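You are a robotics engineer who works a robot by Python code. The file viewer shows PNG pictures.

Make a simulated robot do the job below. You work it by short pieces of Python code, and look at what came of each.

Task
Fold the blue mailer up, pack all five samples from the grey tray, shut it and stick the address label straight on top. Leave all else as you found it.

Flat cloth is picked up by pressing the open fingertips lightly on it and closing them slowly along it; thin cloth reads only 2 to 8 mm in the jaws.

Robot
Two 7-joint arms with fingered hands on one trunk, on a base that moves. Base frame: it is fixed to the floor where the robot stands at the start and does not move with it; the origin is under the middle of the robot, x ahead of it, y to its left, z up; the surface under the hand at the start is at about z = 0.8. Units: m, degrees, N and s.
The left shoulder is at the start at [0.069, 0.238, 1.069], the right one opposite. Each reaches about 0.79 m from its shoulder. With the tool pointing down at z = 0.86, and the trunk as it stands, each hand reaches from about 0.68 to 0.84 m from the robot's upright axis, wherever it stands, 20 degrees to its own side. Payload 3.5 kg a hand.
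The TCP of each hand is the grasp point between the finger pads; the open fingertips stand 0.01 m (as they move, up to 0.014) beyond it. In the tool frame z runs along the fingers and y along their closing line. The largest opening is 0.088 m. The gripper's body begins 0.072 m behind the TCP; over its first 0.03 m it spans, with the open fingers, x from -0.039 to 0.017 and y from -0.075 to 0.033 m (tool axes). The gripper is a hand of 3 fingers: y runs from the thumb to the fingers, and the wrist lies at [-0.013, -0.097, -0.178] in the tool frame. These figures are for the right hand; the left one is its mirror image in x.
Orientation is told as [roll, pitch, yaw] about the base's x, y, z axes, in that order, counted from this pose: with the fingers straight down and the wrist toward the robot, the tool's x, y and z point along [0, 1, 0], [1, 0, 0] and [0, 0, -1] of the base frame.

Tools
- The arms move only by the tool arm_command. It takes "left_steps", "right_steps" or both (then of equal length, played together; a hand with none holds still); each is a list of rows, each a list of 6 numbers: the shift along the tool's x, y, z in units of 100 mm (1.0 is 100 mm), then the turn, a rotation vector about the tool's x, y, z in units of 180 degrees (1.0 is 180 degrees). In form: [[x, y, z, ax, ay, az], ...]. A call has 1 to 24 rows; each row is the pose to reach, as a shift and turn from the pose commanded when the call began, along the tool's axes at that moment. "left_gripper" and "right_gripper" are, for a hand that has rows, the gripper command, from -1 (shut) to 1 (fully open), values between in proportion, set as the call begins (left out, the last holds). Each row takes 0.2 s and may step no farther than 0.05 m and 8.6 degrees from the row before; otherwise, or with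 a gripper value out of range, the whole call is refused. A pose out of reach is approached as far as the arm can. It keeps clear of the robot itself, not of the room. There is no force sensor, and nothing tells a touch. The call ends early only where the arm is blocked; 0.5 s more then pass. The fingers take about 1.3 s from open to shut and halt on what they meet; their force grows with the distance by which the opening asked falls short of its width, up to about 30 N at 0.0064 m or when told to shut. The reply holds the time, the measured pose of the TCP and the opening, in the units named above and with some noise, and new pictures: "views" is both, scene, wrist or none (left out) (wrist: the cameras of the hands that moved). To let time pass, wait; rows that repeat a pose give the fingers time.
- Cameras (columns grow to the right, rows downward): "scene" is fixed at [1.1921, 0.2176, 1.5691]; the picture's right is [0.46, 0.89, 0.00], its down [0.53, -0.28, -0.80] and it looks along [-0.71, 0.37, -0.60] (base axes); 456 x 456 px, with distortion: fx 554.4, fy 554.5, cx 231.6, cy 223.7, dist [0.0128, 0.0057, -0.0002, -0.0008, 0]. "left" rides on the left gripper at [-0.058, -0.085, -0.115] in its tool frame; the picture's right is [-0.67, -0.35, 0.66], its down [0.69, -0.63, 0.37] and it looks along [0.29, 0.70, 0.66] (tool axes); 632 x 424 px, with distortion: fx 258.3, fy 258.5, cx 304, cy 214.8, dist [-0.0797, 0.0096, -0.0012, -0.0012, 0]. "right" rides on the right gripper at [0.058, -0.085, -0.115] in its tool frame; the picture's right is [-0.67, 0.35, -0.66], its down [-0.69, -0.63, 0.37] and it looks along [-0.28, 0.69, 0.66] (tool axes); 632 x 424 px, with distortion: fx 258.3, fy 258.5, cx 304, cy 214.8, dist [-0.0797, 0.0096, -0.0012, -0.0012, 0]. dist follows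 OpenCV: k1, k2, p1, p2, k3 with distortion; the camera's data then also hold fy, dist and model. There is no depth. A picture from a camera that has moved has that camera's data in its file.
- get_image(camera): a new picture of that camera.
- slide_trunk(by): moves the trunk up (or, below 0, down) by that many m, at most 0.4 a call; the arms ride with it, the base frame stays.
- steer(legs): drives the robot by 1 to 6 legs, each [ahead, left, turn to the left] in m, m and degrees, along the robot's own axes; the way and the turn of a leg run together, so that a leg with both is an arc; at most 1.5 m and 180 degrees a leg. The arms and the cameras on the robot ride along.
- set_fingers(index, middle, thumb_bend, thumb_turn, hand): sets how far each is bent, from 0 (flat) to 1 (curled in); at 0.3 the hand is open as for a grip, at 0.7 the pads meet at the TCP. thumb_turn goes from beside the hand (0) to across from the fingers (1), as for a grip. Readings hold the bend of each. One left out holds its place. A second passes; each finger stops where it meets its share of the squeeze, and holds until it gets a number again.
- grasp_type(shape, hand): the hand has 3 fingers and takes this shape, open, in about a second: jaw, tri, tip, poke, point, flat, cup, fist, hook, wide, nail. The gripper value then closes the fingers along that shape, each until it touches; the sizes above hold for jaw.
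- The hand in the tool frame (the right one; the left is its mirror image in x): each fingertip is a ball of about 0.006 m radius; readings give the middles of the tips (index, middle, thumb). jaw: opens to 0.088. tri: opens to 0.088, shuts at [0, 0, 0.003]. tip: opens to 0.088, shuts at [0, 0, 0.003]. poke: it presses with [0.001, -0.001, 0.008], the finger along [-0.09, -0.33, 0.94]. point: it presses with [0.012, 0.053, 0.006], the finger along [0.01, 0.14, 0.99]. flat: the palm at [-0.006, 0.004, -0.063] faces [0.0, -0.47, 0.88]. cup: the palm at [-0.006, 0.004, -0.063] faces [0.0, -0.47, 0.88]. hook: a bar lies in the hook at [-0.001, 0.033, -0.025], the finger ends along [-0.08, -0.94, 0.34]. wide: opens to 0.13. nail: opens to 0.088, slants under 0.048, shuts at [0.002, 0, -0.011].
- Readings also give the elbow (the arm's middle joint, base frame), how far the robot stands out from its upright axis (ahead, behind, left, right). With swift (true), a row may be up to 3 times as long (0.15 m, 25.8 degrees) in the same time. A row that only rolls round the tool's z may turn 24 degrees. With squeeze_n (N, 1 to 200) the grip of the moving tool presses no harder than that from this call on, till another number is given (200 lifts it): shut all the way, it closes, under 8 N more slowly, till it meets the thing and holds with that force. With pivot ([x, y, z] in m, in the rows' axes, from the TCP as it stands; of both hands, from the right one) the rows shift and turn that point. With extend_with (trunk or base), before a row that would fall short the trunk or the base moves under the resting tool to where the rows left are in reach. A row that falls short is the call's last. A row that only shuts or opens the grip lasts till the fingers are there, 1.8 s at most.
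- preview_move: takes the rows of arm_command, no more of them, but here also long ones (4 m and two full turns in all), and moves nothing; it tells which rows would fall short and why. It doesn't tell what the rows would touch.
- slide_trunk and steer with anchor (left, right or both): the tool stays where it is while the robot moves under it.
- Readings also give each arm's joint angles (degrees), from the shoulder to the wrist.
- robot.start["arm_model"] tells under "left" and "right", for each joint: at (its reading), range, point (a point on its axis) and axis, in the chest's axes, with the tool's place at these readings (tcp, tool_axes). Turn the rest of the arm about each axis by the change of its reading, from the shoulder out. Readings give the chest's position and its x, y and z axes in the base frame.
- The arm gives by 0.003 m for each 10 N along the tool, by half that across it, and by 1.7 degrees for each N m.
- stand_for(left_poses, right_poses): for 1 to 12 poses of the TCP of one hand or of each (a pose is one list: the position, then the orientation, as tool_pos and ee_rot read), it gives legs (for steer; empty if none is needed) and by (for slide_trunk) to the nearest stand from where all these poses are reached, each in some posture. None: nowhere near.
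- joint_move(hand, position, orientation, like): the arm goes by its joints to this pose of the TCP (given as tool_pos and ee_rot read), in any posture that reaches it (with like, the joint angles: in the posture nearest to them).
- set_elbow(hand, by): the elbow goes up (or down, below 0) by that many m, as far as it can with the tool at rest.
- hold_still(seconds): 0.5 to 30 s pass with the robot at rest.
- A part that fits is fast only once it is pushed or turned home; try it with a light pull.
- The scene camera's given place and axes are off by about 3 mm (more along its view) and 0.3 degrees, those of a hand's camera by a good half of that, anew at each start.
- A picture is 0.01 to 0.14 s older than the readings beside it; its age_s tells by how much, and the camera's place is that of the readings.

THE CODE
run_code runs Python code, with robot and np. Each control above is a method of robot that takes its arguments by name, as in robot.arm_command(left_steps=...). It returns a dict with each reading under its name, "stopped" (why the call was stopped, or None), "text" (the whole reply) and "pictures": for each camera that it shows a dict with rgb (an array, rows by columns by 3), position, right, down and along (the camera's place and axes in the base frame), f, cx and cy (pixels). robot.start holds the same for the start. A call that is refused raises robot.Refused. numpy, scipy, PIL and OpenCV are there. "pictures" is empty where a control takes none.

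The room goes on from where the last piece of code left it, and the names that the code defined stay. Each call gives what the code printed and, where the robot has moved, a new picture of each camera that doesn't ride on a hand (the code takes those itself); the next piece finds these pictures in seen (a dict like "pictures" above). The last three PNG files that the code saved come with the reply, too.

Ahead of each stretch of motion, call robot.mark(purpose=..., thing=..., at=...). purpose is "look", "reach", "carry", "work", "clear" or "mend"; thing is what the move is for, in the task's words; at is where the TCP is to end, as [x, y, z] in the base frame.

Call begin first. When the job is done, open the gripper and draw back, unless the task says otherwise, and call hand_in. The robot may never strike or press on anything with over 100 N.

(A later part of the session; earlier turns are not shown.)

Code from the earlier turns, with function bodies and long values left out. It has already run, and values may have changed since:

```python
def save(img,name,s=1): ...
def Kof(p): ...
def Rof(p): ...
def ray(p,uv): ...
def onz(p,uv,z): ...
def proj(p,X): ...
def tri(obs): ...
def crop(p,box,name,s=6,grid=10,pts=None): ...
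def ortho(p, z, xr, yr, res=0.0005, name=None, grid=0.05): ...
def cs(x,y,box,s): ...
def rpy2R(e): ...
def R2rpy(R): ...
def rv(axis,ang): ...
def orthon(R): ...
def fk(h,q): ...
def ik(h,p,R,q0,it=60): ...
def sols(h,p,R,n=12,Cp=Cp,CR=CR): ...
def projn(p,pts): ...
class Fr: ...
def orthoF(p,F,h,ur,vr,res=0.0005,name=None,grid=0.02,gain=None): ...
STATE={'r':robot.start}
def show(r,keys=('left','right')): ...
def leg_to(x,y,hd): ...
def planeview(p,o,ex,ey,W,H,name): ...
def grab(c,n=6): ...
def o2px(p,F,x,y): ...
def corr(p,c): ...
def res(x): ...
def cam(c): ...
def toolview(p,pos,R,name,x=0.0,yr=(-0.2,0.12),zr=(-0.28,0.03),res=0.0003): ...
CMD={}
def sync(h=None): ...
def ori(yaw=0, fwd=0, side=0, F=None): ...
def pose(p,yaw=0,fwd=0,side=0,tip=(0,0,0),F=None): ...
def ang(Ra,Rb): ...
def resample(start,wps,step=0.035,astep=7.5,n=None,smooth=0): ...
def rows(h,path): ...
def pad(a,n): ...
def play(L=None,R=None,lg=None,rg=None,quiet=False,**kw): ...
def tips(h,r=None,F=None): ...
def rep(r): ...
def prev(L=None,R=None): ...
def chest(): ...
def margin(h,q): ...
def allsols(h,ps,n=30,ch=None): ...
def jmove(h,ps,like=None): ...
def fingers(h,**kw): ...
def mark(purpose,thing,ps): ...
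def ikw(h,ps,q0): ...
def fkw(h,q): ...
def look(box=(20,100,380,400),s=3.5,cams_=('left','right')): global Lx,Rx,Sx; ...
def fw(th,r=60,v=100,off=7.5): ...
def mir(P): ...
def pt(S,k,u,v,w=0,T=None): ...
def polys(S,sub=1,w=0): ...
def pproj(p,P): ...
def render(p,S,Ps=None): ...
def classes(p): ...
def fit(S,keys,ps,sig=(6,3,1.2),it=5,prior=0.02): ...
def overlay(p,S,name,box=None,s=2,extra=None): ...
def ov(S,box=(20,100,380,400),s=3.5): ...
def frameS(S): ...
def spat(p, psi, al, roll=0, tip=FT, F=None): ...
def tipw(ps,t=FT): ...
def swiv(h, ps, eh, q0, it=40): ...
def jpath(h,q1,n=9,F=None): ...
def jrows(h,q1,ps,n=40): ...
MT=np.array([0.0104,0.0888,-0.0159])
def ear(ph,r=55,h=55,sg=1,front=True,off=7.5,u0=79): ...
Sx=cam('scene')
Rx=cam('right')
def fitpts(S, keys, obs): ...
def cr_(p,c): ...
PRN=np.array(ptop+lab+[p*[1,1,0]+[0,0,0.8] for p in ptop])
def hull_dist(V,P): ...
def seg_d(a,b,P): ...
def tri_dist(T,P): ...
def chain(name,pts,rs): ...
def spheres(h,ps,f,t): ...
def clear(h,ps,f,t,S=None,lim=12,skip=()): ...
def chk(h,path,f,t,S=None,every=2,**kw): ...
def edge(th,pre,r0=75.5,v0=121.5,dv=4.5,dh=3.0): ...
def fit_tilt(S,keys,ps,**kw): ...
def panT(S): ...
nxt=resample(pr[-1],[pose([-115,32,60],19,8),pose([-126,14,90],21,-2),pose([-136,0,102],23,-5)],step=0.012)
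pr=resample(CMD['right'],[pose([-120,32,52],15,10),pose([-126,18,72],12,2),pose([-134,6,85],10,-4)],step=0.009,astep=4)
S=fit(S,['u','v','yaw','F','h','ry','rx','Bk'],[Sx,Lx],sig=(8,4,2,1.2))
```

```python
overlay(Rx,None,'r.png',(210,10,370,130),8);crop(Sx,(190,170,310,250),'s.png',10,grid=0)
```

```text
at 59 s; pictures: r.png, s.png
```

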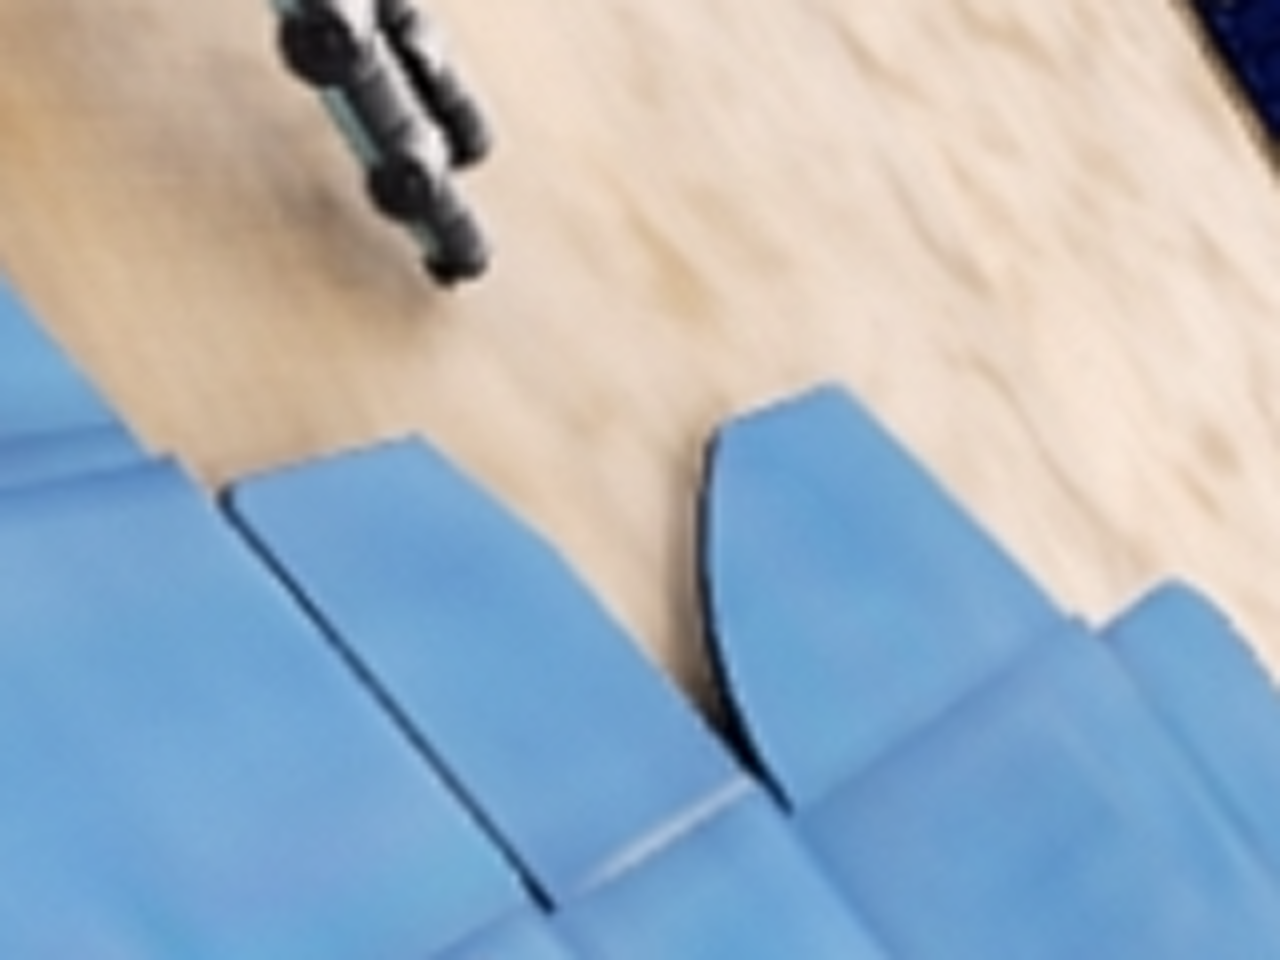

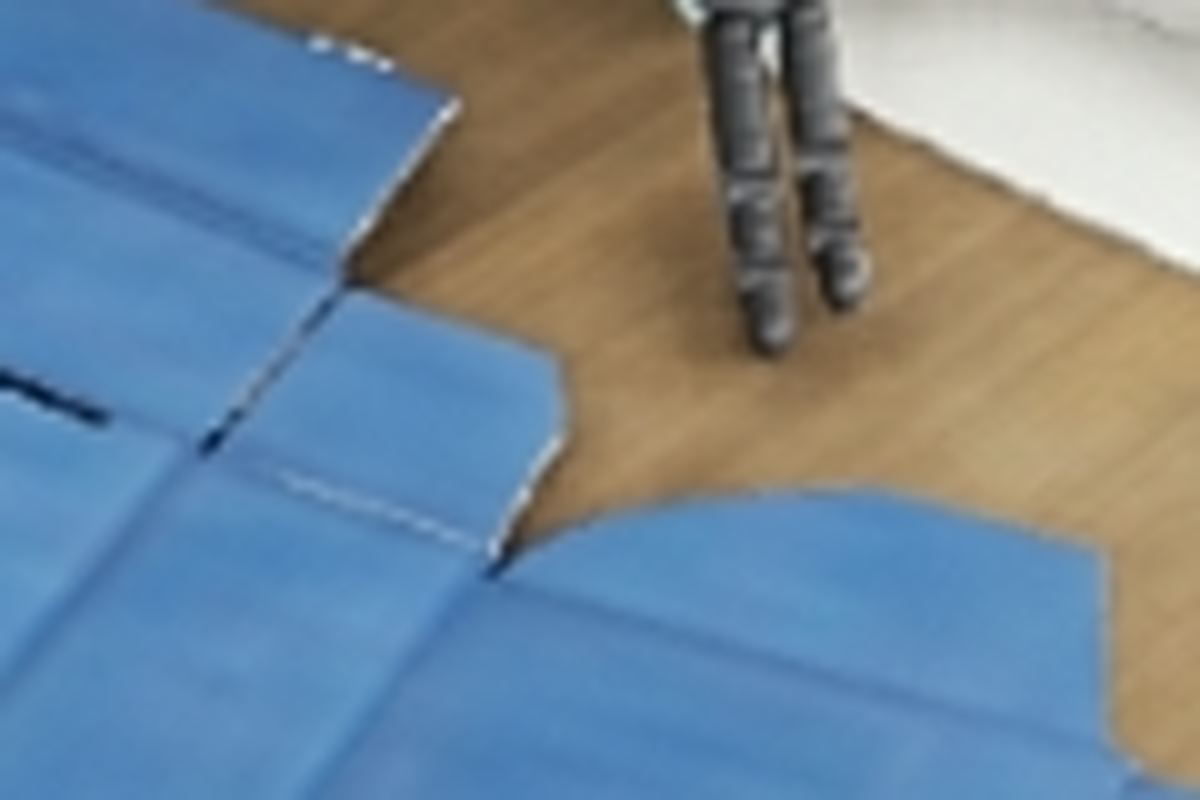

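```python
B=frameS(S)
for k,a,b in (('ear out front',(355,289),(228,486)),('ear out back',(558,358),(416,434)),('slit end',(203,453),(553,910)),('notch',(490,574),(792,812)),('dust',(1106,551),(836,381)),('finger',(770,325),(455,250))):
    X,e=tri([(Sx,cs(*a,(190,170),10)),(Rx,cs(*b,(210,10),8))]);print(k,(B.l(X)*1000).round(1),e)
print(tips('left').round(1))
```

```text
ear out front [ 86.6 198.9  11.4] [array([ 0.1, -0.1]), array([-0. ,  0.3])]
ear out back [139.6 199.5   6.1] [array([ 0.1, -0.2]), array([-0. ,  0.5])]
slit end [ 82.  124.8  11. ] [array([ 0.2, -0.2]), array([-0.1,  0.6])]
notch [158.  116.5   5.3] [array([ 0.2, -0.3]), array([-0.1,  0.7])]
dust [281.9 183.8   2.6] [array([ 0.1, -0.2]), array([-0. ,  0.3])]
finger [182.4 227.5   8.7] [array([-0.1,  0.2]), array([ 0. , -0.3])]
[[195.7 243.9  17.1]
 [183.3 228.7   9. ]
 [172.2 262.  149. ]]
at 59 s; pictures: none, as the robot has not moved
```

```python
p0,R0_=CMD['right']
tgt=(p0+B.R@np.array([0.004,0,0.030]),rv(B.R@[0,1,0],-10)@R0_)
pr=resample(CMD['right'],[tgt],step=0.006)
pl=resample(CMD['left'],[spat([150,224,11],-63,25,0,MT),spat([124,212,7],-67,22,0,MT)],step=0.012,smooth=1)
S2=dict(S,h=48,ry=13,Bk=7)
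chk('left',pl,'flat','open',S2);prev(L=pl,R=pr)
mark('reach','blue mailer back wall',pl[-1])
r=play(L=pl,R=pr)
look(cams_=());S=fit(S2,['u','v','yaw','F','h','ry','rx','Bk','lid'],[Sx,Lx],sig=(4,2,1.2));ov(S)
print((B.l(pt(S,'eBL',120,197))*1000).round(1))
```

```text
0 [44, 66, -35, 88, -49, 40, -87]  stand:palm 14,th 15 | table:mid 6,midtip 3,idxtip 9
2 [40, 66, -32, 90, -47, 43, -91]  stand:palm 25 | table:mid 7,midtip 4,idxtip 11
4 [37, 66, -29, 92, -46, 46, -96]  table:mid 5,midtip 2,idx 11,idxtip 8
5 [35, 65, -28, 93, -45, 47, -98]  table:mid 4,midtip 1,idx 9,idxtip 7 | iL:palm 8,mid 11
every row is in reach
left fingertips at the last pose, as now bent (base frame): [[0.227, 0.764, 0.814], [0.225, 0.743, 0.808], [0.186, 0.774, 0.943]]
right fingertips at the last pose, as now bent (base frame): [[0.171, 0.487, 0.913], [0.181, 0.477, 0.912], [0.166, 0.477, 0.913]]
t 60.3 stopped None base [-0.1275, 0.2424, 35.9] chest [-0.0907, 0.2701, 1.0685]
  left tcp [123.8 239.5  94.1] err [ 0.2 -0.2  0.6] 0.1 w 0.1214 bend [0.01, 0.0, 0.28, 0.99] q [35, 66, -29, 94, -44, 46, -98] elb [-235.  531.  142.]
      tips [[139.4, 227.9, 14.0], [125.3, 213.8, 6.6], [113.4, 261.9, 142.1]]
  right tcp [-80.   42.5 113.6] err [ 0.6 -0.7 -1.4] 0.6 w 0.0043 bend [0.72, 0.72, 0.65, 1.0] q [111, 34, -80, 136, 100, -124, 161] elb [ -72. -233.  333.]
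      tips [[-78.2, 47.7, 112.9], [-77.3, 33.3, 113.1], [-86.9, 41.7, 112.7]]
{'u': -28.1, 'v': -19.6, 'yaw': -4.4, 'F': 70.3, 'h': 51.5, 'rx': -0.3, 'ry': 13.0, 'Bk': 4.6, 'eFL': 0.0, 'eFR': 0.0, 'eBL': 0.0, 'lid': 2.8} 86
[125.6 195.   28.2]
at 60 s; pictures: scene, l.png, r.png, s.png
```

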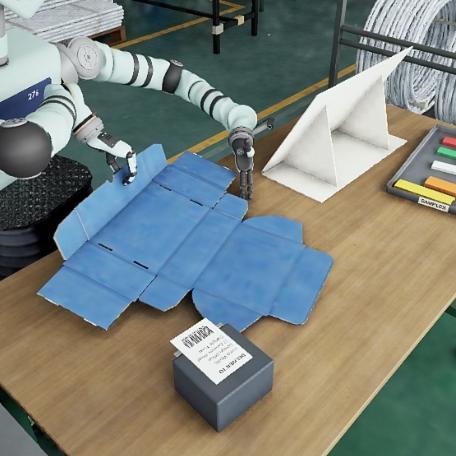

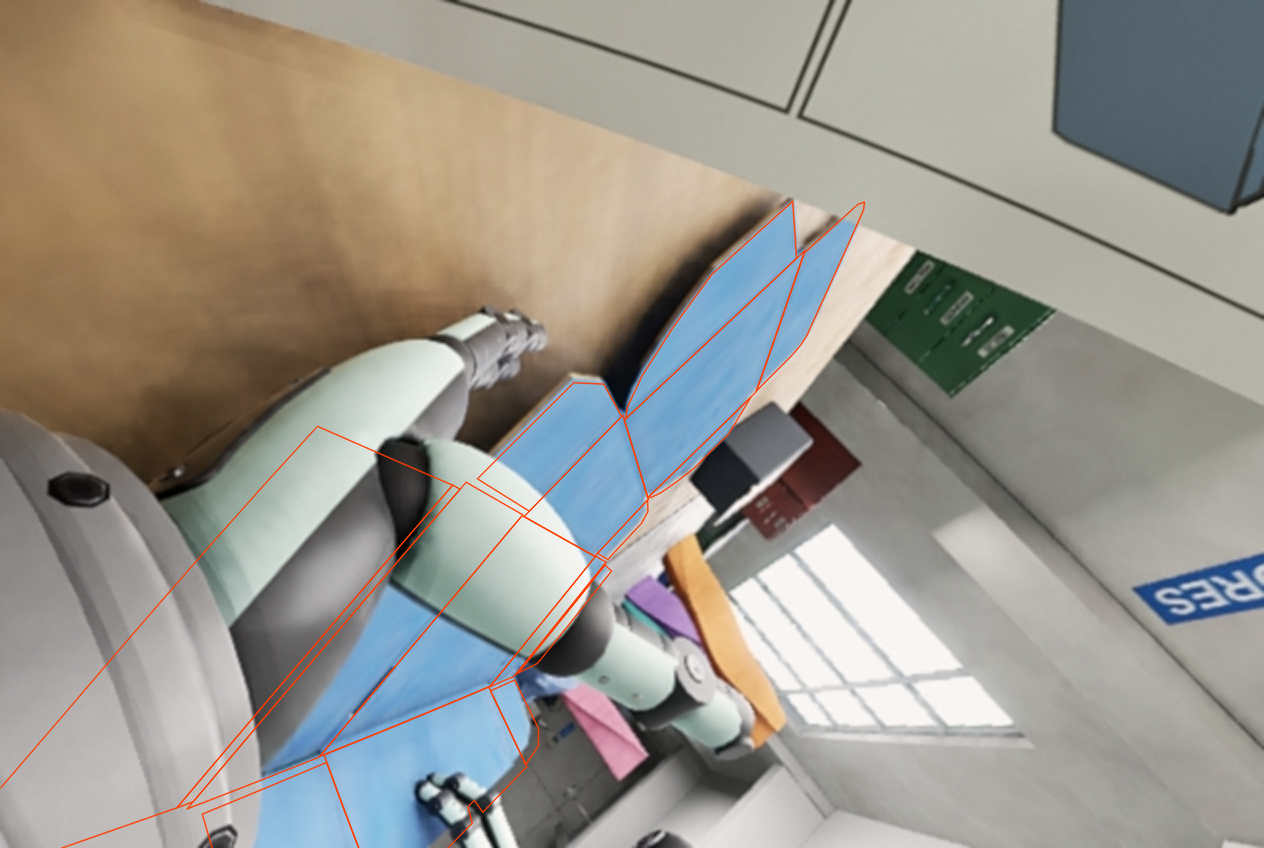

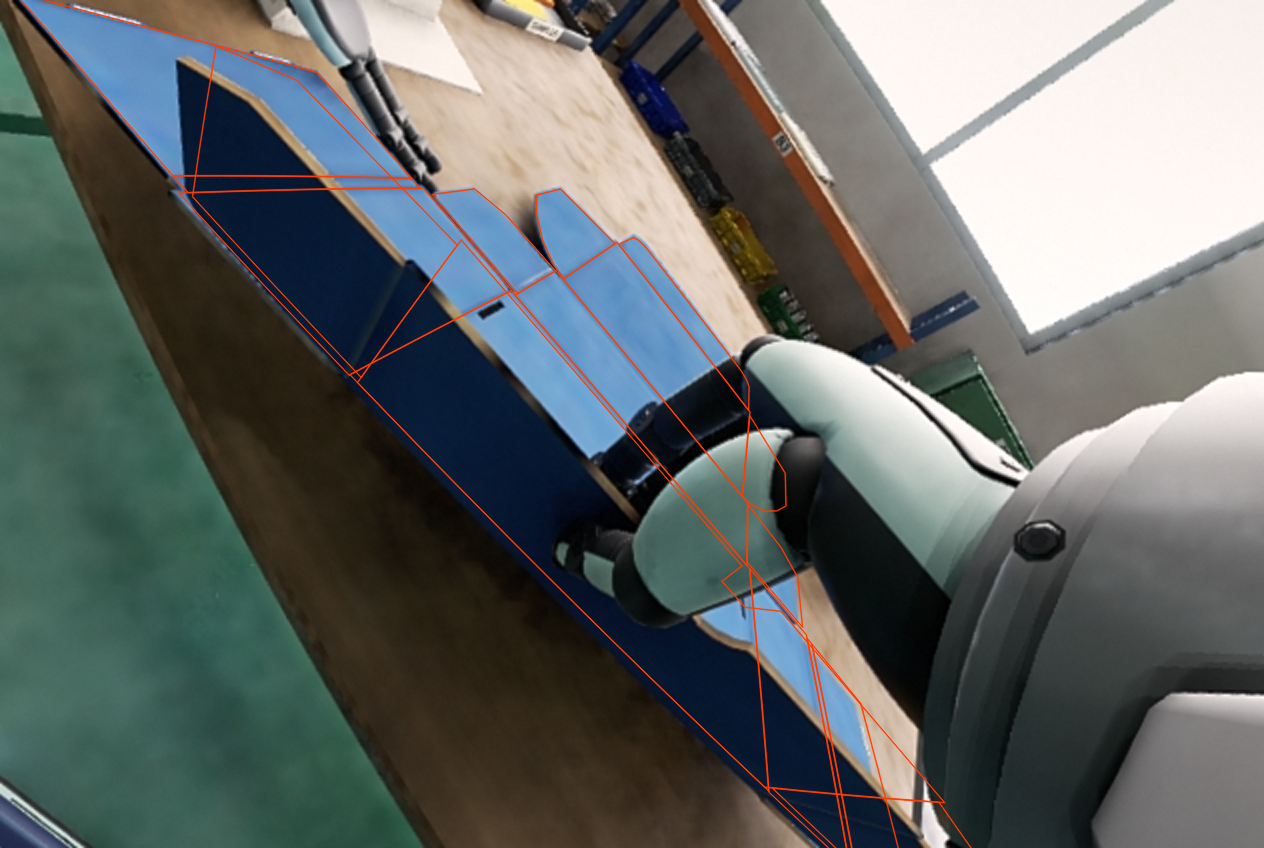

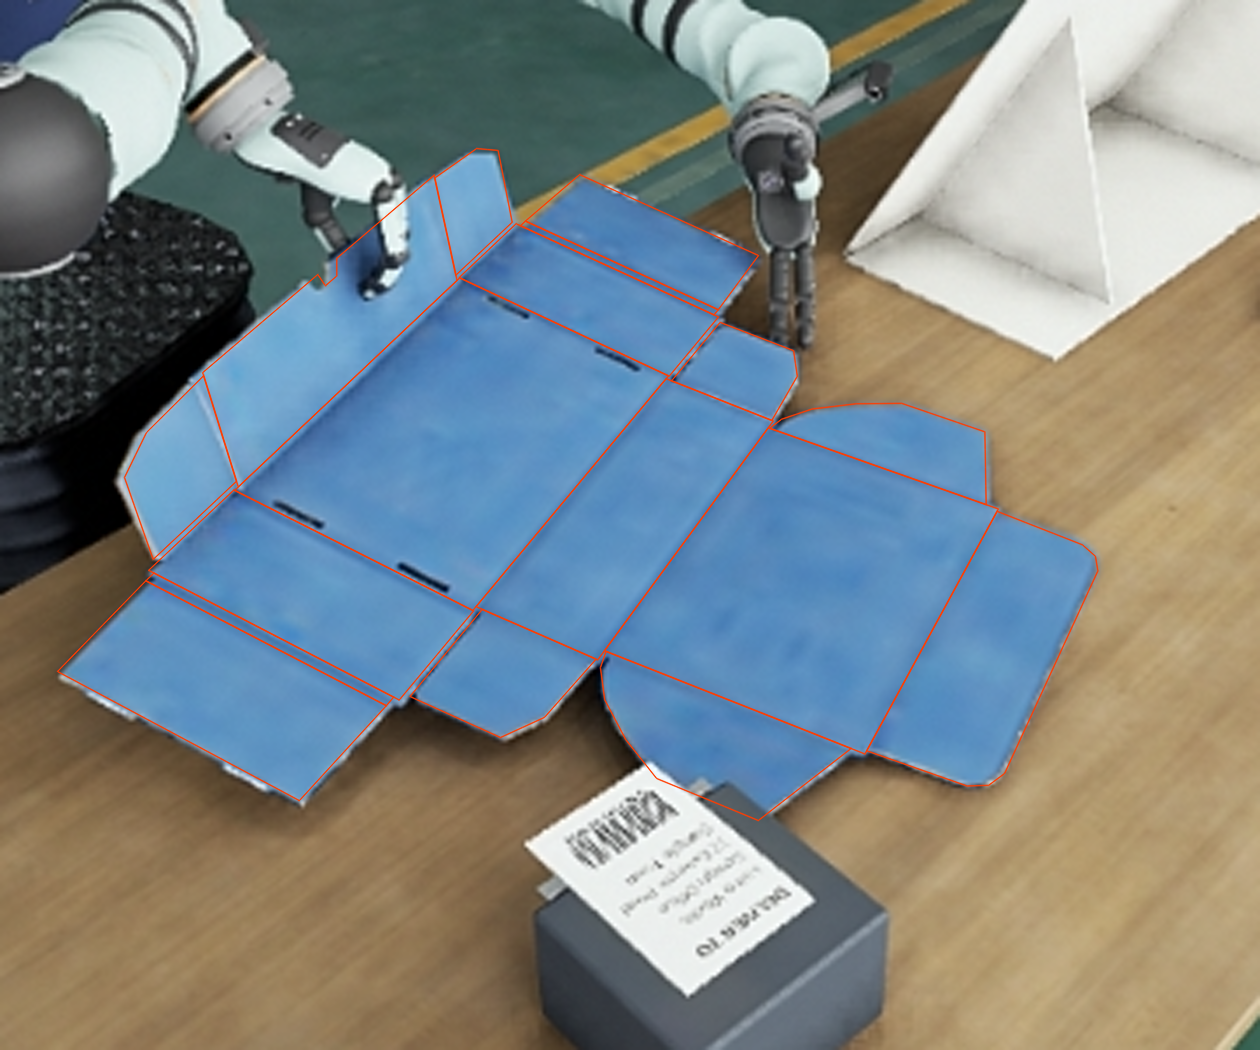

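```python
B=frameS(S);print(tips('left').round(1),B.l(CMD['right'][0])*1000)
pl=resample(CMD['left'],[spat([124,180,7.5],-68,20,0,MT),spat([128,152,7.5],-69,19,0,MT)],step=0.012)
p0,R0_=CMD['right']
pr=resample(CMD['right'],[(p0+B.R@np.array([-0.004,0,-0.072]),rv(B.R@[0,1,0],-6)@R0_)],step=0.012)
pr=[CMD['right']]*(len(pl)-1)+pr
chk('left',pl,'flat','open',S);prev(L=pl,R=pr)
mark('reach','blue mailer back wall',pl[-1])
r=play(L=pl,R=pr)
look(cams_=());S.update(h=3,ry=-2,Bk=3,lid=-3,eBL=12,F=60);S=fit(S,['u','v','yaw','h','ry','rx','Bk','lid','eBL'],[Sx,Lx],sig=(6,3,1.2));ov(S)
```

```text
[[131.2 229.9  14. ]
 [117.2 215.7   6.6]
 [105.1 263.8 142.1]] [-87.99213465  44.19871881 115.        ]
0 [37, 64, -30, 92, -44, 46, -99]  table:mid 4,midtip 1,idx 9,idxtip 7 | iL:palm 0,mid 5
2 [39, 61, -32, 91, -45, 45, -99]  table:mid 4,midtip 1,idx 9,idxtip 7 | eBL:mid 4,idx 3,idxtip 5 | iL:palm 4,mid 10
4 [41, 58, -34, 91, -46, 43, -98]  stand:cam 20 | table:mid 4,midtip 1,idx 9,idxtip 7 | eBL:mid -4,midtip 12,idx -6,idxtip 4 | iL:palm 7,flange 12
every row is in reach
left fingertips at the last pose, as now bent (base frame): [[0.276, 0.723, 0.814], [0.273, 0.703, 0.808], [0.229, 0.738, 0.941]]
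right fingertips at the last pose, as now bent (base frame): [[0.167, 0.486, 0.841], [0.177, 0.474, 0.841], [0.163, 0.475, 0.84]]
t 63.6 stopped None base [-0.1275, 0.2424, 35.9] chest [-0.0913, 0.269, 1.0687]
  left tcp [127.2 182.3  93.9] err [ 0.3 -1.6  1.4] 0.3 w 0.1215 bend [0.01, 0.0, 0.28, 0.99] q [42, 58, -34, 92, -46, 42, -97] elb [-215.  497.  122.]
      tips [[143.9, 166.8, 14.6], [129.5, 152.8, 7.6], [116.6, 207.1, 140.7]]
  right tcp [-92.4  45.5  45.3] err [-0.4  1.3  2.3] 0.6 w 0.0047 bend [0.72, 0.72, 0.65, 1.0] q [103, 27, -92, 136, 87, -134, 174] elb [ -72. -207.  276.]
      tips [[-90.5, 49.0, 44.9], [-89.6, 36.2, 45.1], [-100.5, 43.8, 43.1]]
{'u': -23.9, 'v': -15.9, 'yaw': -5.3, 'F': 60.0, 'h': 2.5, 'rx': 0.1, 'ry': -1.6, 'Bk': -0.3, 'eFL': 0.0, 'eFR': 0.0, 'eBL': 22.0, 'lid': -1.4} 179
at 64 s; pictures: scene, l.png, r.png, s.png
```

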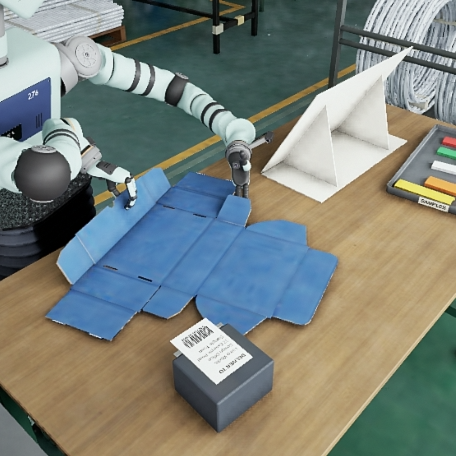

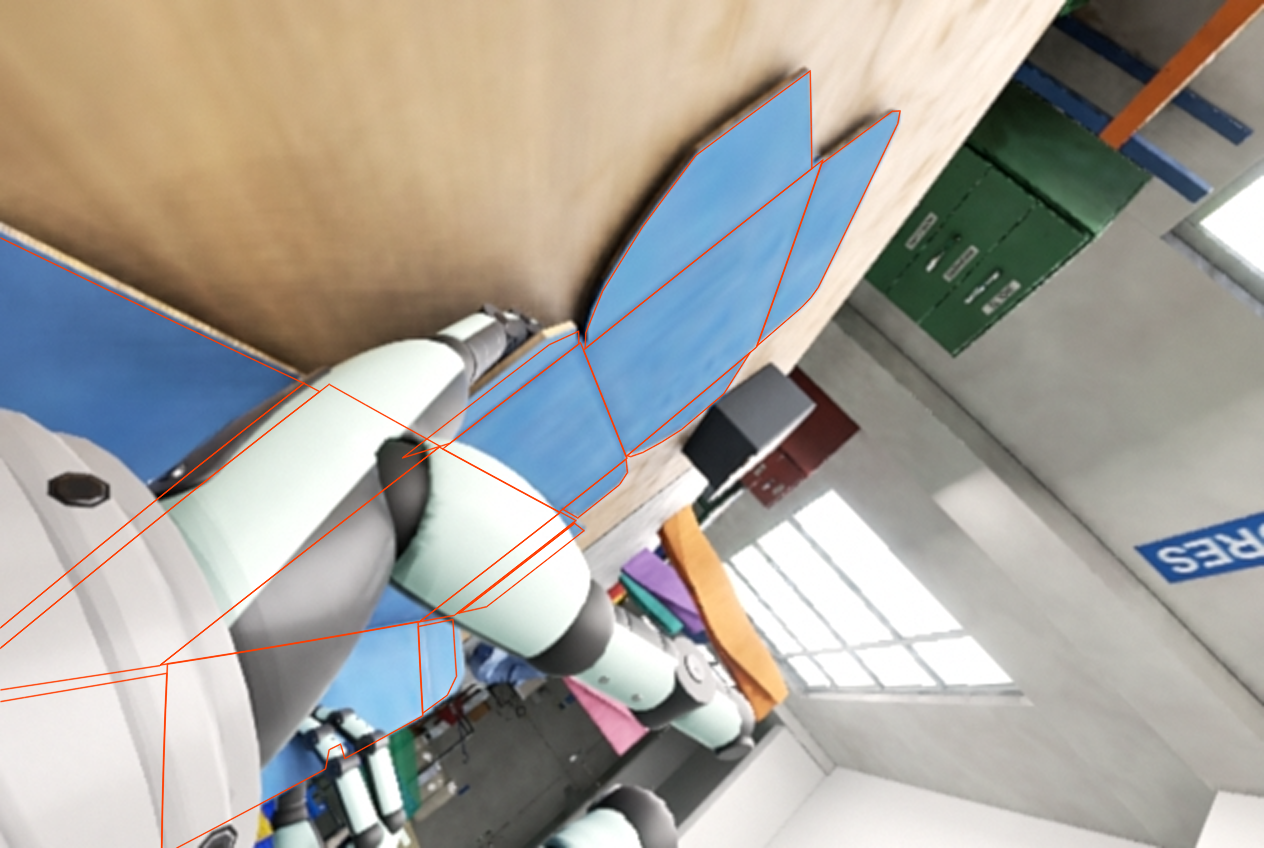

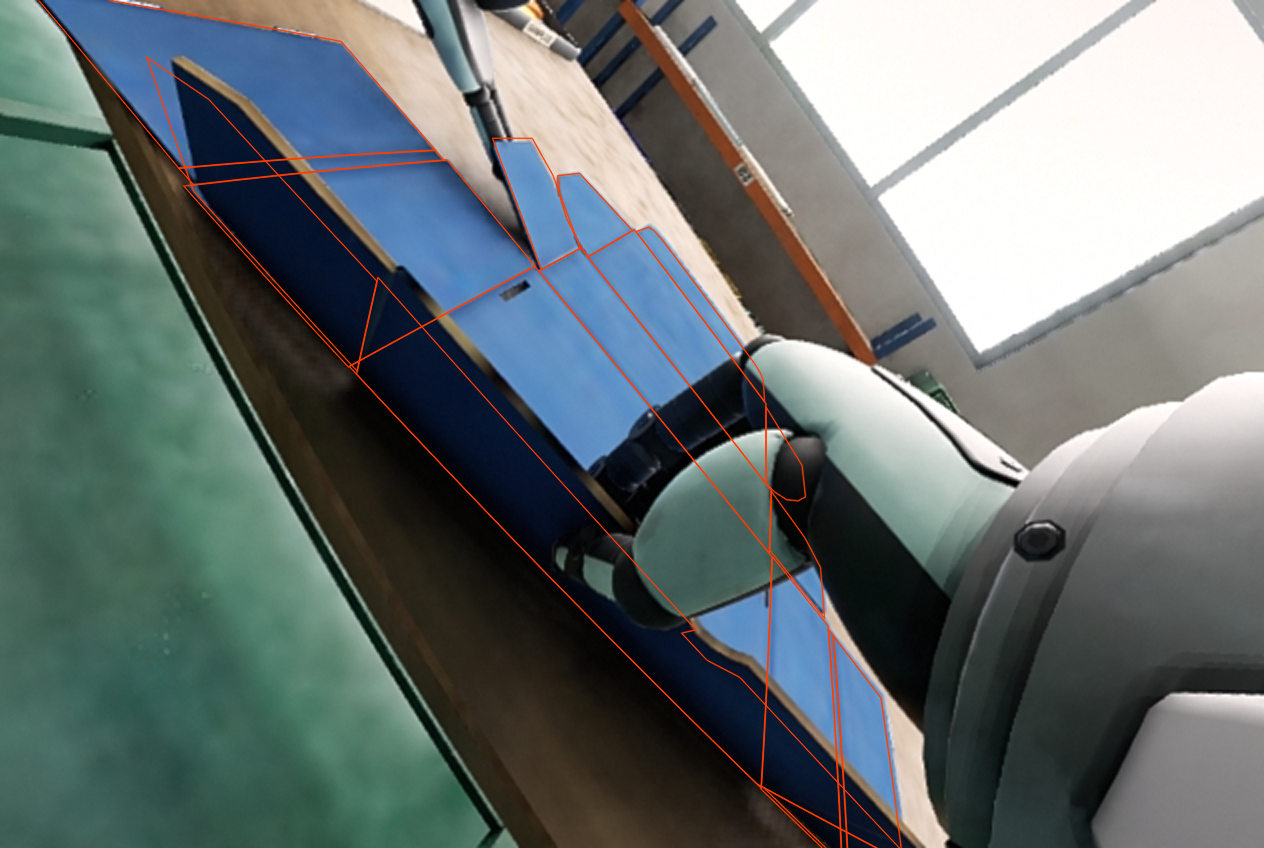

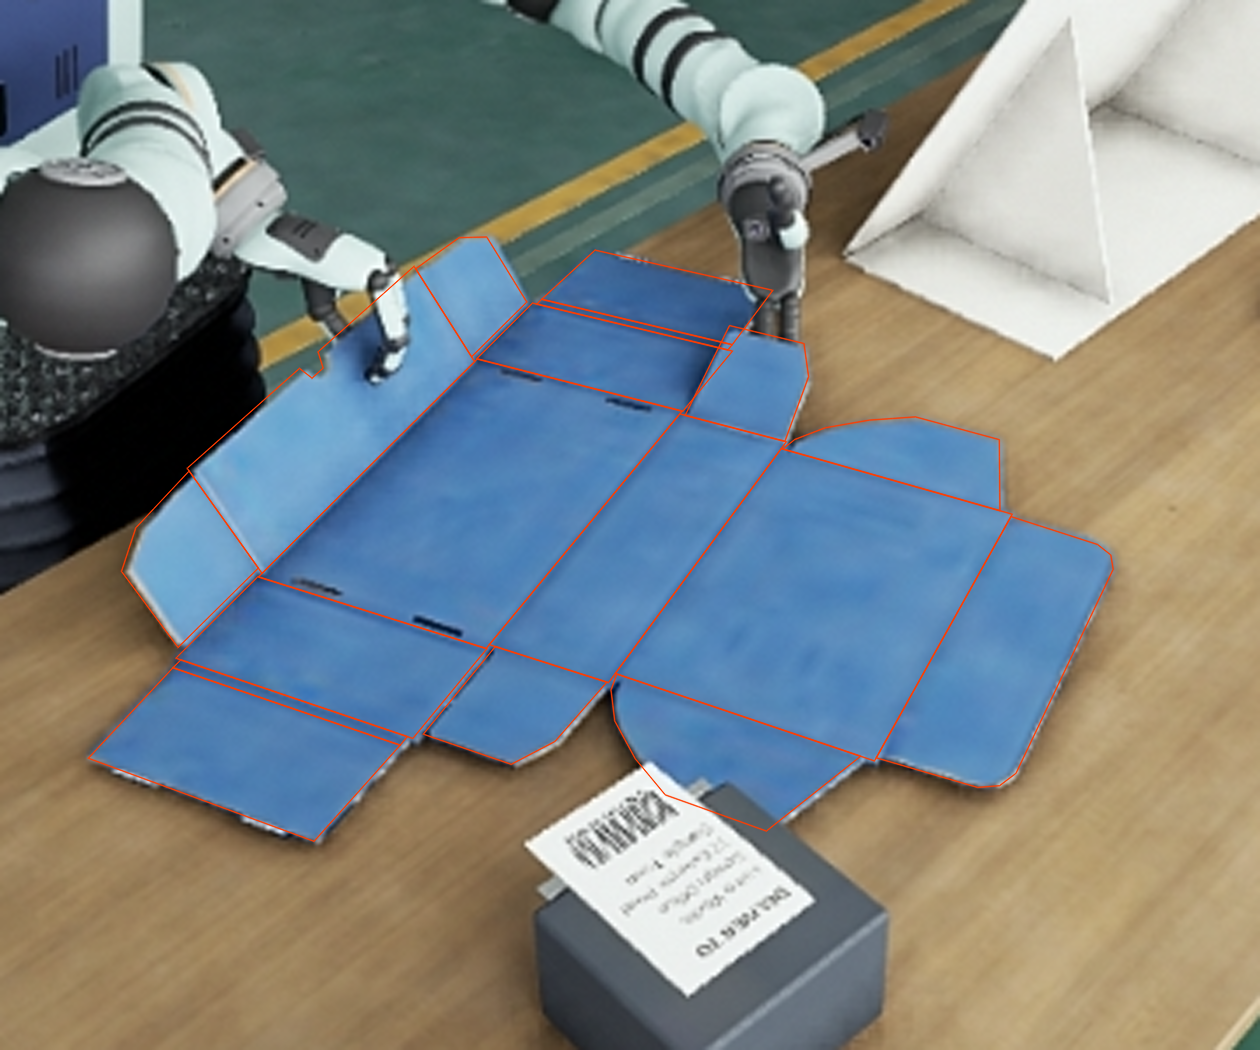

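```python
B=frameS(S);print(B.l(CMD['right'][0])*1000,R2rpy(B.R.T@CMD['right'][1]))
p1=resample(CMD['right'],[pose([-98,42,48],10,10),pose([-106,40,68],14,6),pose([-104,34,92],24,2)],step=0.012,astep=4)
p1=[CMD['right']]*2+p1
p2=resample(p1[-1],[pose([-60,12,95],40),pose([-32,0,60],48),pose([-30,0,24],48)],step=0.02,smooth=1)
p2+=resample(p2[-1],[pose([-30,0,5],48)],step=0.005)
prev(R=p1+p2)
mark('clear','blue mailer front wall',p1[-1]);r=play(R=p1,rg=0.7,quiet=True)
mark('reach','blue mailer base',p2[-1]);r=play(R=p2,rg=-1)
look(cams_=());S.update(h=0,ry=0,rx=0,Bk=2,lid=-2,F=50);S=fit(S,['u','v','yaw','Bk','lid','eBL','F'],[Sx,Lx],sig=(4,2,1.2));ov(S)
```

```text
[-96.55868397  38.71590463  43.        ] [ -1.40042339 -11.939254     6.10869546]
every row is in reach
right fingertips at the last pose, as now bent (base frame): [[0.24, 0.492, 0.802], [0.254, 0.491, 0.802], [0.245, 0.482, 0.802]]
t 69.7 stopped None base [-0.1275, 0.2424, 35.9] chest [-0.0918, 0.2686, 1.0673]
  left tcp [119.7 181.5  94.6] err [-0.4 -0.2  2.1] 0.3 w 0.1219 bend [0.0, 0.0, 0.28, 1.0] q [41, 58, -34, 92, -46, 43, -97] elb [-227.  490.  122.]
      tips [[138.0, 164.1, 14.2], [123.3, 151.1, 7.7], [108.8, 206.2, 141.4]]
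  right tcp [-29.2   1.9  13.7] err [0.8 1.9 8.7] 0.7 w 0.0051 bend [0.63, 0.7, 0.62, 1.0] q [72, 49, -64, 124, 70, -76, 65] elb [-137. -364.  180.]
      tips [[-25.6, 13.5, 8.6], [-18.7, -0.4, 10.0], [-42.6, -13.2, 10.0]]
{'u': -20.9, 'v': -23.1, 'yaw': -5.8, 'F': 63.4, 'h': 0.0, 'rx': 0.0, 'ry': 0.0, 'Bk': 2.1, 'eFL': 0.0, 'eFR': 0.0, 'eBL': 23.2, 'lid': -2.4} 192
at 70 s; pictures: scene, l.png, r.png, s.png
```

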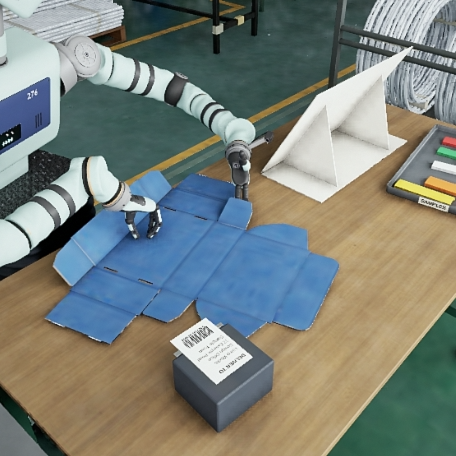

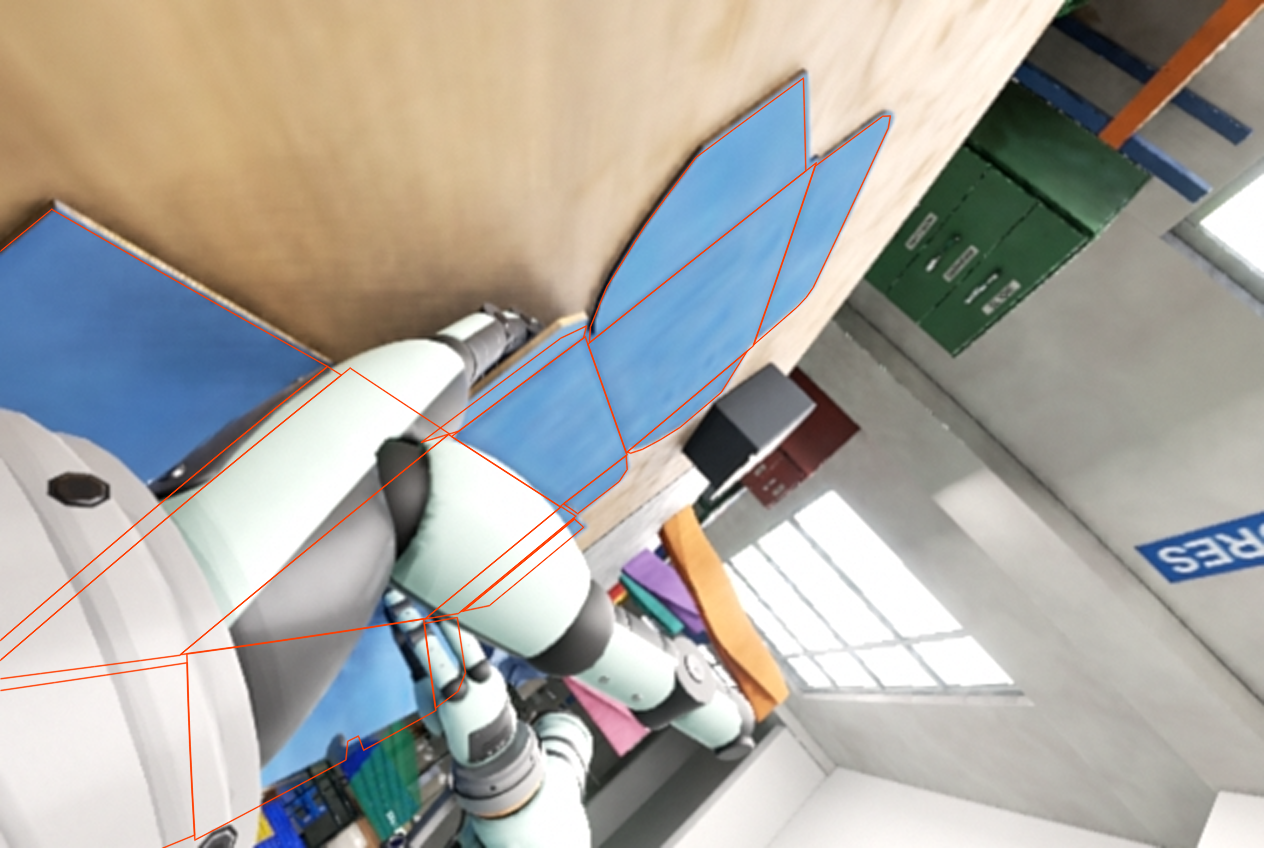

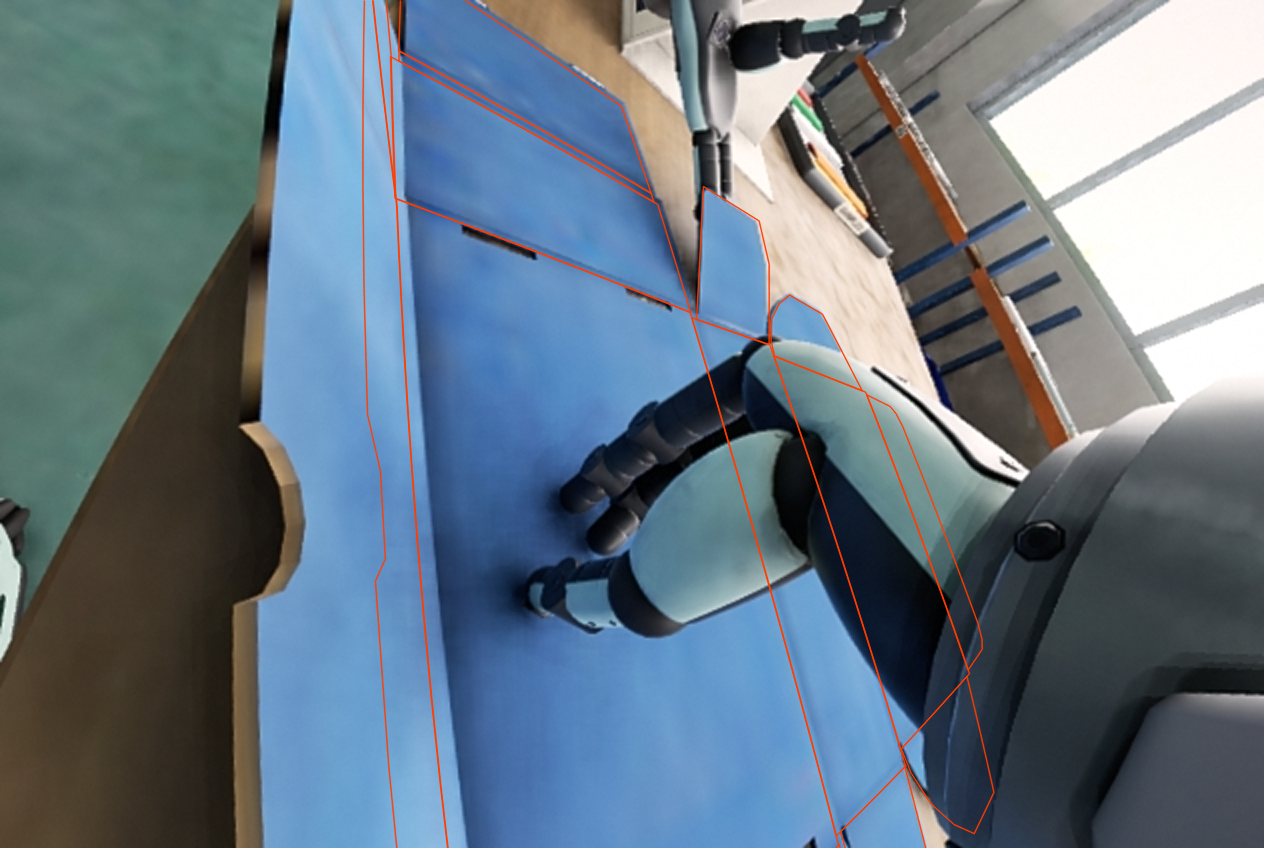

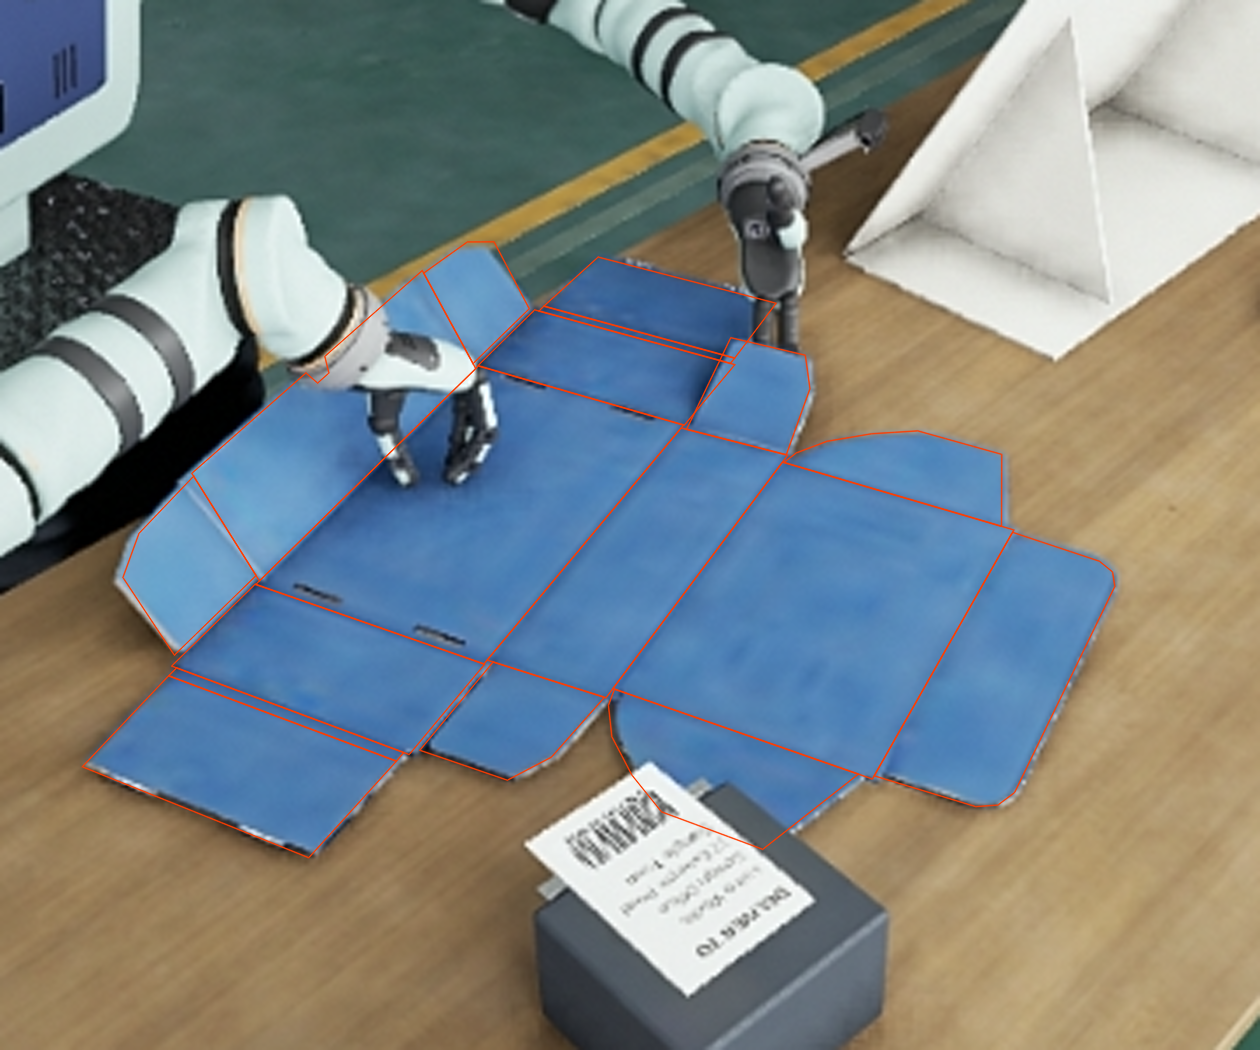

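```python
S['F']=55;B=frameS(S)
def bw(th,r=55,v=104,off=7.5):
    t=np.radians(th); return [79+r*np.cos(t)+off*np.sin(t),v,1.5+r*np.sin(t)-off*np.cos(t)]
print(tips('left').round(1))
key=[(20,52,-70,18,0),(35,53,-73,17,0),(50,54,-77,17,0),(70,56,-82,17,0),(90,58,-86,17,5),(105,58,-87,17,14),(116,58,-88,17,22)]
W=[spat(bw(a,r_),psi,al,rl,MT) for a,r_,psi,al,rl in key]
q=np.array(STATE['r']['left_joint angles'])
for k_,w in zip(key,W):
    S2=dict(S,Bk=k_[0],lid=0,eBL=25 if k_[0]<80 else 12);q,ok=ikw('left',w,q)
    pd=min(hull_dist(PRN,polys(S2,2)[n]).min() for n in('dR','eBR'))
    print(k_[0],q.round(),ok,'printer %d'%(pd*1000),clear('left',w,'flat','open',S2),'||R',clear('right',CMD['right'],'shut','shut',S2,skip=('base','table')))
pl=resample(CMD['left'],[spat([127,125,8.5],-69,18,0,MT),spat([129,106,11],-70,18,0,MT)],step=0.009)
pl+=resample(pl[-1],W,step=0.009)
print(len(pl));prev(L=pl)
```

```text
[[132.9 172.1  14.2]
 [118.3 158.9   7.7]
 [103.4 214.  141.4]]
20 [ 48.  52. -38.  87. -48.  42. -95.] True printer 23 stand:cam 12 | table:mid 8,midtip 6,idxtip 11 | Bk:mid -7,midtip 0,idx -1,idxtip 1 | lid:idx 10,idxtip 5 | eBL:palm -13,mid -10,midtip 11,idx -2,idxtip 1 | dL:idx 7,idxtip 6 ||R 
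35 [ 49.  52. -38.  86. -48.  47. -97.] True printer 41 stand:cam 9 | Bk:mid -7,midtip 0,idx 3,idxtip 5 | lid:idx 10,idxtip 8 | eBL:palm -14,mid -10,midtip 11,idx 3,idxtip 6 | dL:idx 7,idxtip 8 ||R 
50 [ 51.  53. -38.  85. -48.  52. -99.] True printer 77 stand:cam 8 | Bk:mid -7,midtip 0,idx 8,idxtip 10 | eBL:palm -11,mid -7,midtip 11,idx 8,idxtip 11 | dL:idx 9 ||R 
70 [  53.   54.  -38.   84.  -48.   59. -101.] True printer 125 stand:cam 10 | Bk:mid -5,midtip 0 | lid:mid 11 | eBL:palm 6,mid -4,midtip 11 | dL:mid 11,th 11 ||R 
90 [  53.   55.  -38.   85.  -49.   64. -107.] True printer 149 stand:cam 24 | Bk:mid -2,midtip 0 | lid:mid 9 | eBL:palm 12,mid -2,midtip 11 | dL:mid 8,th -4,thtip -3 ||R 
105 [  51.   56.  -37.   89.  -51.   66. -116.] True printer 162 Bk:mid 0,midtip 0 | lid:mid 9 | eBL:mid 0,midtip 11 | dL:mid 9 ||R 
116 [  49.   56.  -36.   90.  -53.   69. -124.] True printer 165 Bk:mid 0,midtip 0 | lid:mid 10 | eBL:mid 1,midtip 11 | dL:mid 10 ||R 
20
every row is in reach
left fingertips at the last pose, as now bent (base frame): [[0.271, 0.64, 0.869], [0.262, 0.625, 0.857], [0.197, 0.653, 0.984]]
at 70 s; pictures: scene
```

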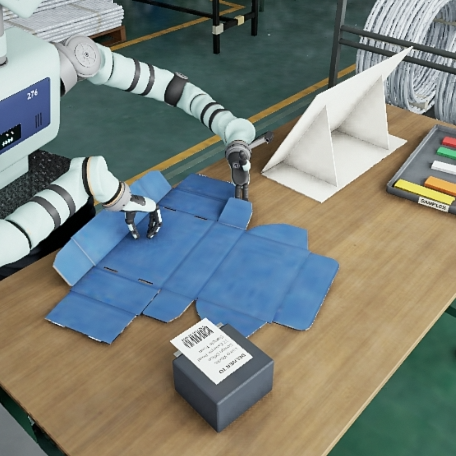

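```python
key=[(20,50,-66,17,10),(35,52,-68,16,14),(50,54,-72,15,16),(70,56,-78,14,18),(90,58,-84,14,22),(105,58,-86,14,26),(116,58,-87,14,30)]
W=[spat(bw(a,r_,109),psi,al,rl,MT) for a,r_,psi,al,rl in key]
q=np.array(STATE['r']['left_joint angles'])
for k_,w in zip(key,W):
    S2=dict(S,Bk=k_[0],lid=0,eBL=25 if k_[0]<80 else 12);q,ok=ikw('left',w,q)
    print(k_[0],q.round(),ok,clear('left',w,'flat','open',S2,lim=8))
pl=resample(CMD['left'],[spat([125,128,8.5],-67,18,4,MT),spat([127,110,11],-66,17,8,MT)],step=0.009)
pl+=resample(pl[-1],W[:3],step=0.009)
mark('work','blue mailer back wall',pl[-1])
r=play(L=pl)
look(cams_=());S.update(Bk=55,lid=-5);S=fit(S,['u','v','yaw','Bk','lid'],[Sx],sig=(6,3,1.2));ov(S)
```

```text
20 [  44.   52.  -35.   91.  -50.   38. -102.] True table:mid 8,midtip 6 | Bk:mid -6,midtip 0,idx 3,idxtip -2 | eBL:palm -13,mid -9,midtip 7,idx -4,idxtip -2 | dL:idxtip 7
35 [  44.   52.  -34.   91.  -51.   43. -107.] True Bk:mid -6,midtip 0,idx 3,idxtip 1 | lid:idxtip 7 | eBL:palm -11,mid -10,midtip 7,idx -2,idxtip 1 | dL:idx 7,idxtip 6
50 [  46.   52.  -33.   89.  -51.   50. -112.] True Bk:mid -5,midtip 0,idx 5,idxtip 5 | eBL:palm -12,mid -7,midtip 7,idx 5,idxtip 5 | dL:idx 6,idxtip 8
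70 [  47.   53.  -33.   87.  -51.   59. -119.] True Bk:mid -4,midtip 0 | eBL:palm 2,mid -4,midtip 7
90 [  49.   53.  -33.   86.  -52.   68. -126.] True Bk:mid -1,midtip 0 | eBL:mid -2,midtip 7 | dL:th 7
105 [  48.   54.  -33.   88.  -53.   71. -130.] True Bk:mid 0,midtip 0 | eBL:mid 0,midtip 7 | dL:th -8,thtip -6
116 [  46.   55.  -33.   90.  -53.   72. -135.] True Bk:mid 0,midtip 0 | eBL:mid 1,midtip 7
t 72.3 stopped None base [-0.1275, 0.2424, 35.9] chest [-0.0909, 0.2675, 1.0682]
  left tcp [ 98.5 140.3 124.7] err [-0.8  0.   3.8] 0.6 w 0.1214 bend [0.0, 0.0, 0.28, 1.0] q [45, 53, -33, 91, -51, 49, -111] elb [-212.  468.  111.]
      tips [[135.5, 121.1, 51.1], [122.2, 111.1, 40.3], [78.7, 166.1, 167.8]]
  right tcp [-34.8   5.   11.5] err [-1.1 -1.6  6.5] 0.5 w 0.0 bend [0.74, 0.72, 0.75, 1.0] q [72, 49, -64, 124, 70, -77, 64] elb [-136. -360.  181.]
      tips [[-42.8, 2.0, 11.2], [-27.9, -0.9, 9.3], [-32.3, 2.8, 12.1]]
{'u': -9.9, 'v': -21.3, 'yaw': -10.3, 'F': 55.0, 'h': 0.0, 'rx': 0.0, 'ry': 0.0, 'Bk': -82.3, 'eFL': 0.0, 'eFR': 0.0, 'eBL': 23.2, 'lid': 122.5} 221
at 72 s; pictures: scene, l.png, r.png, s.png
```

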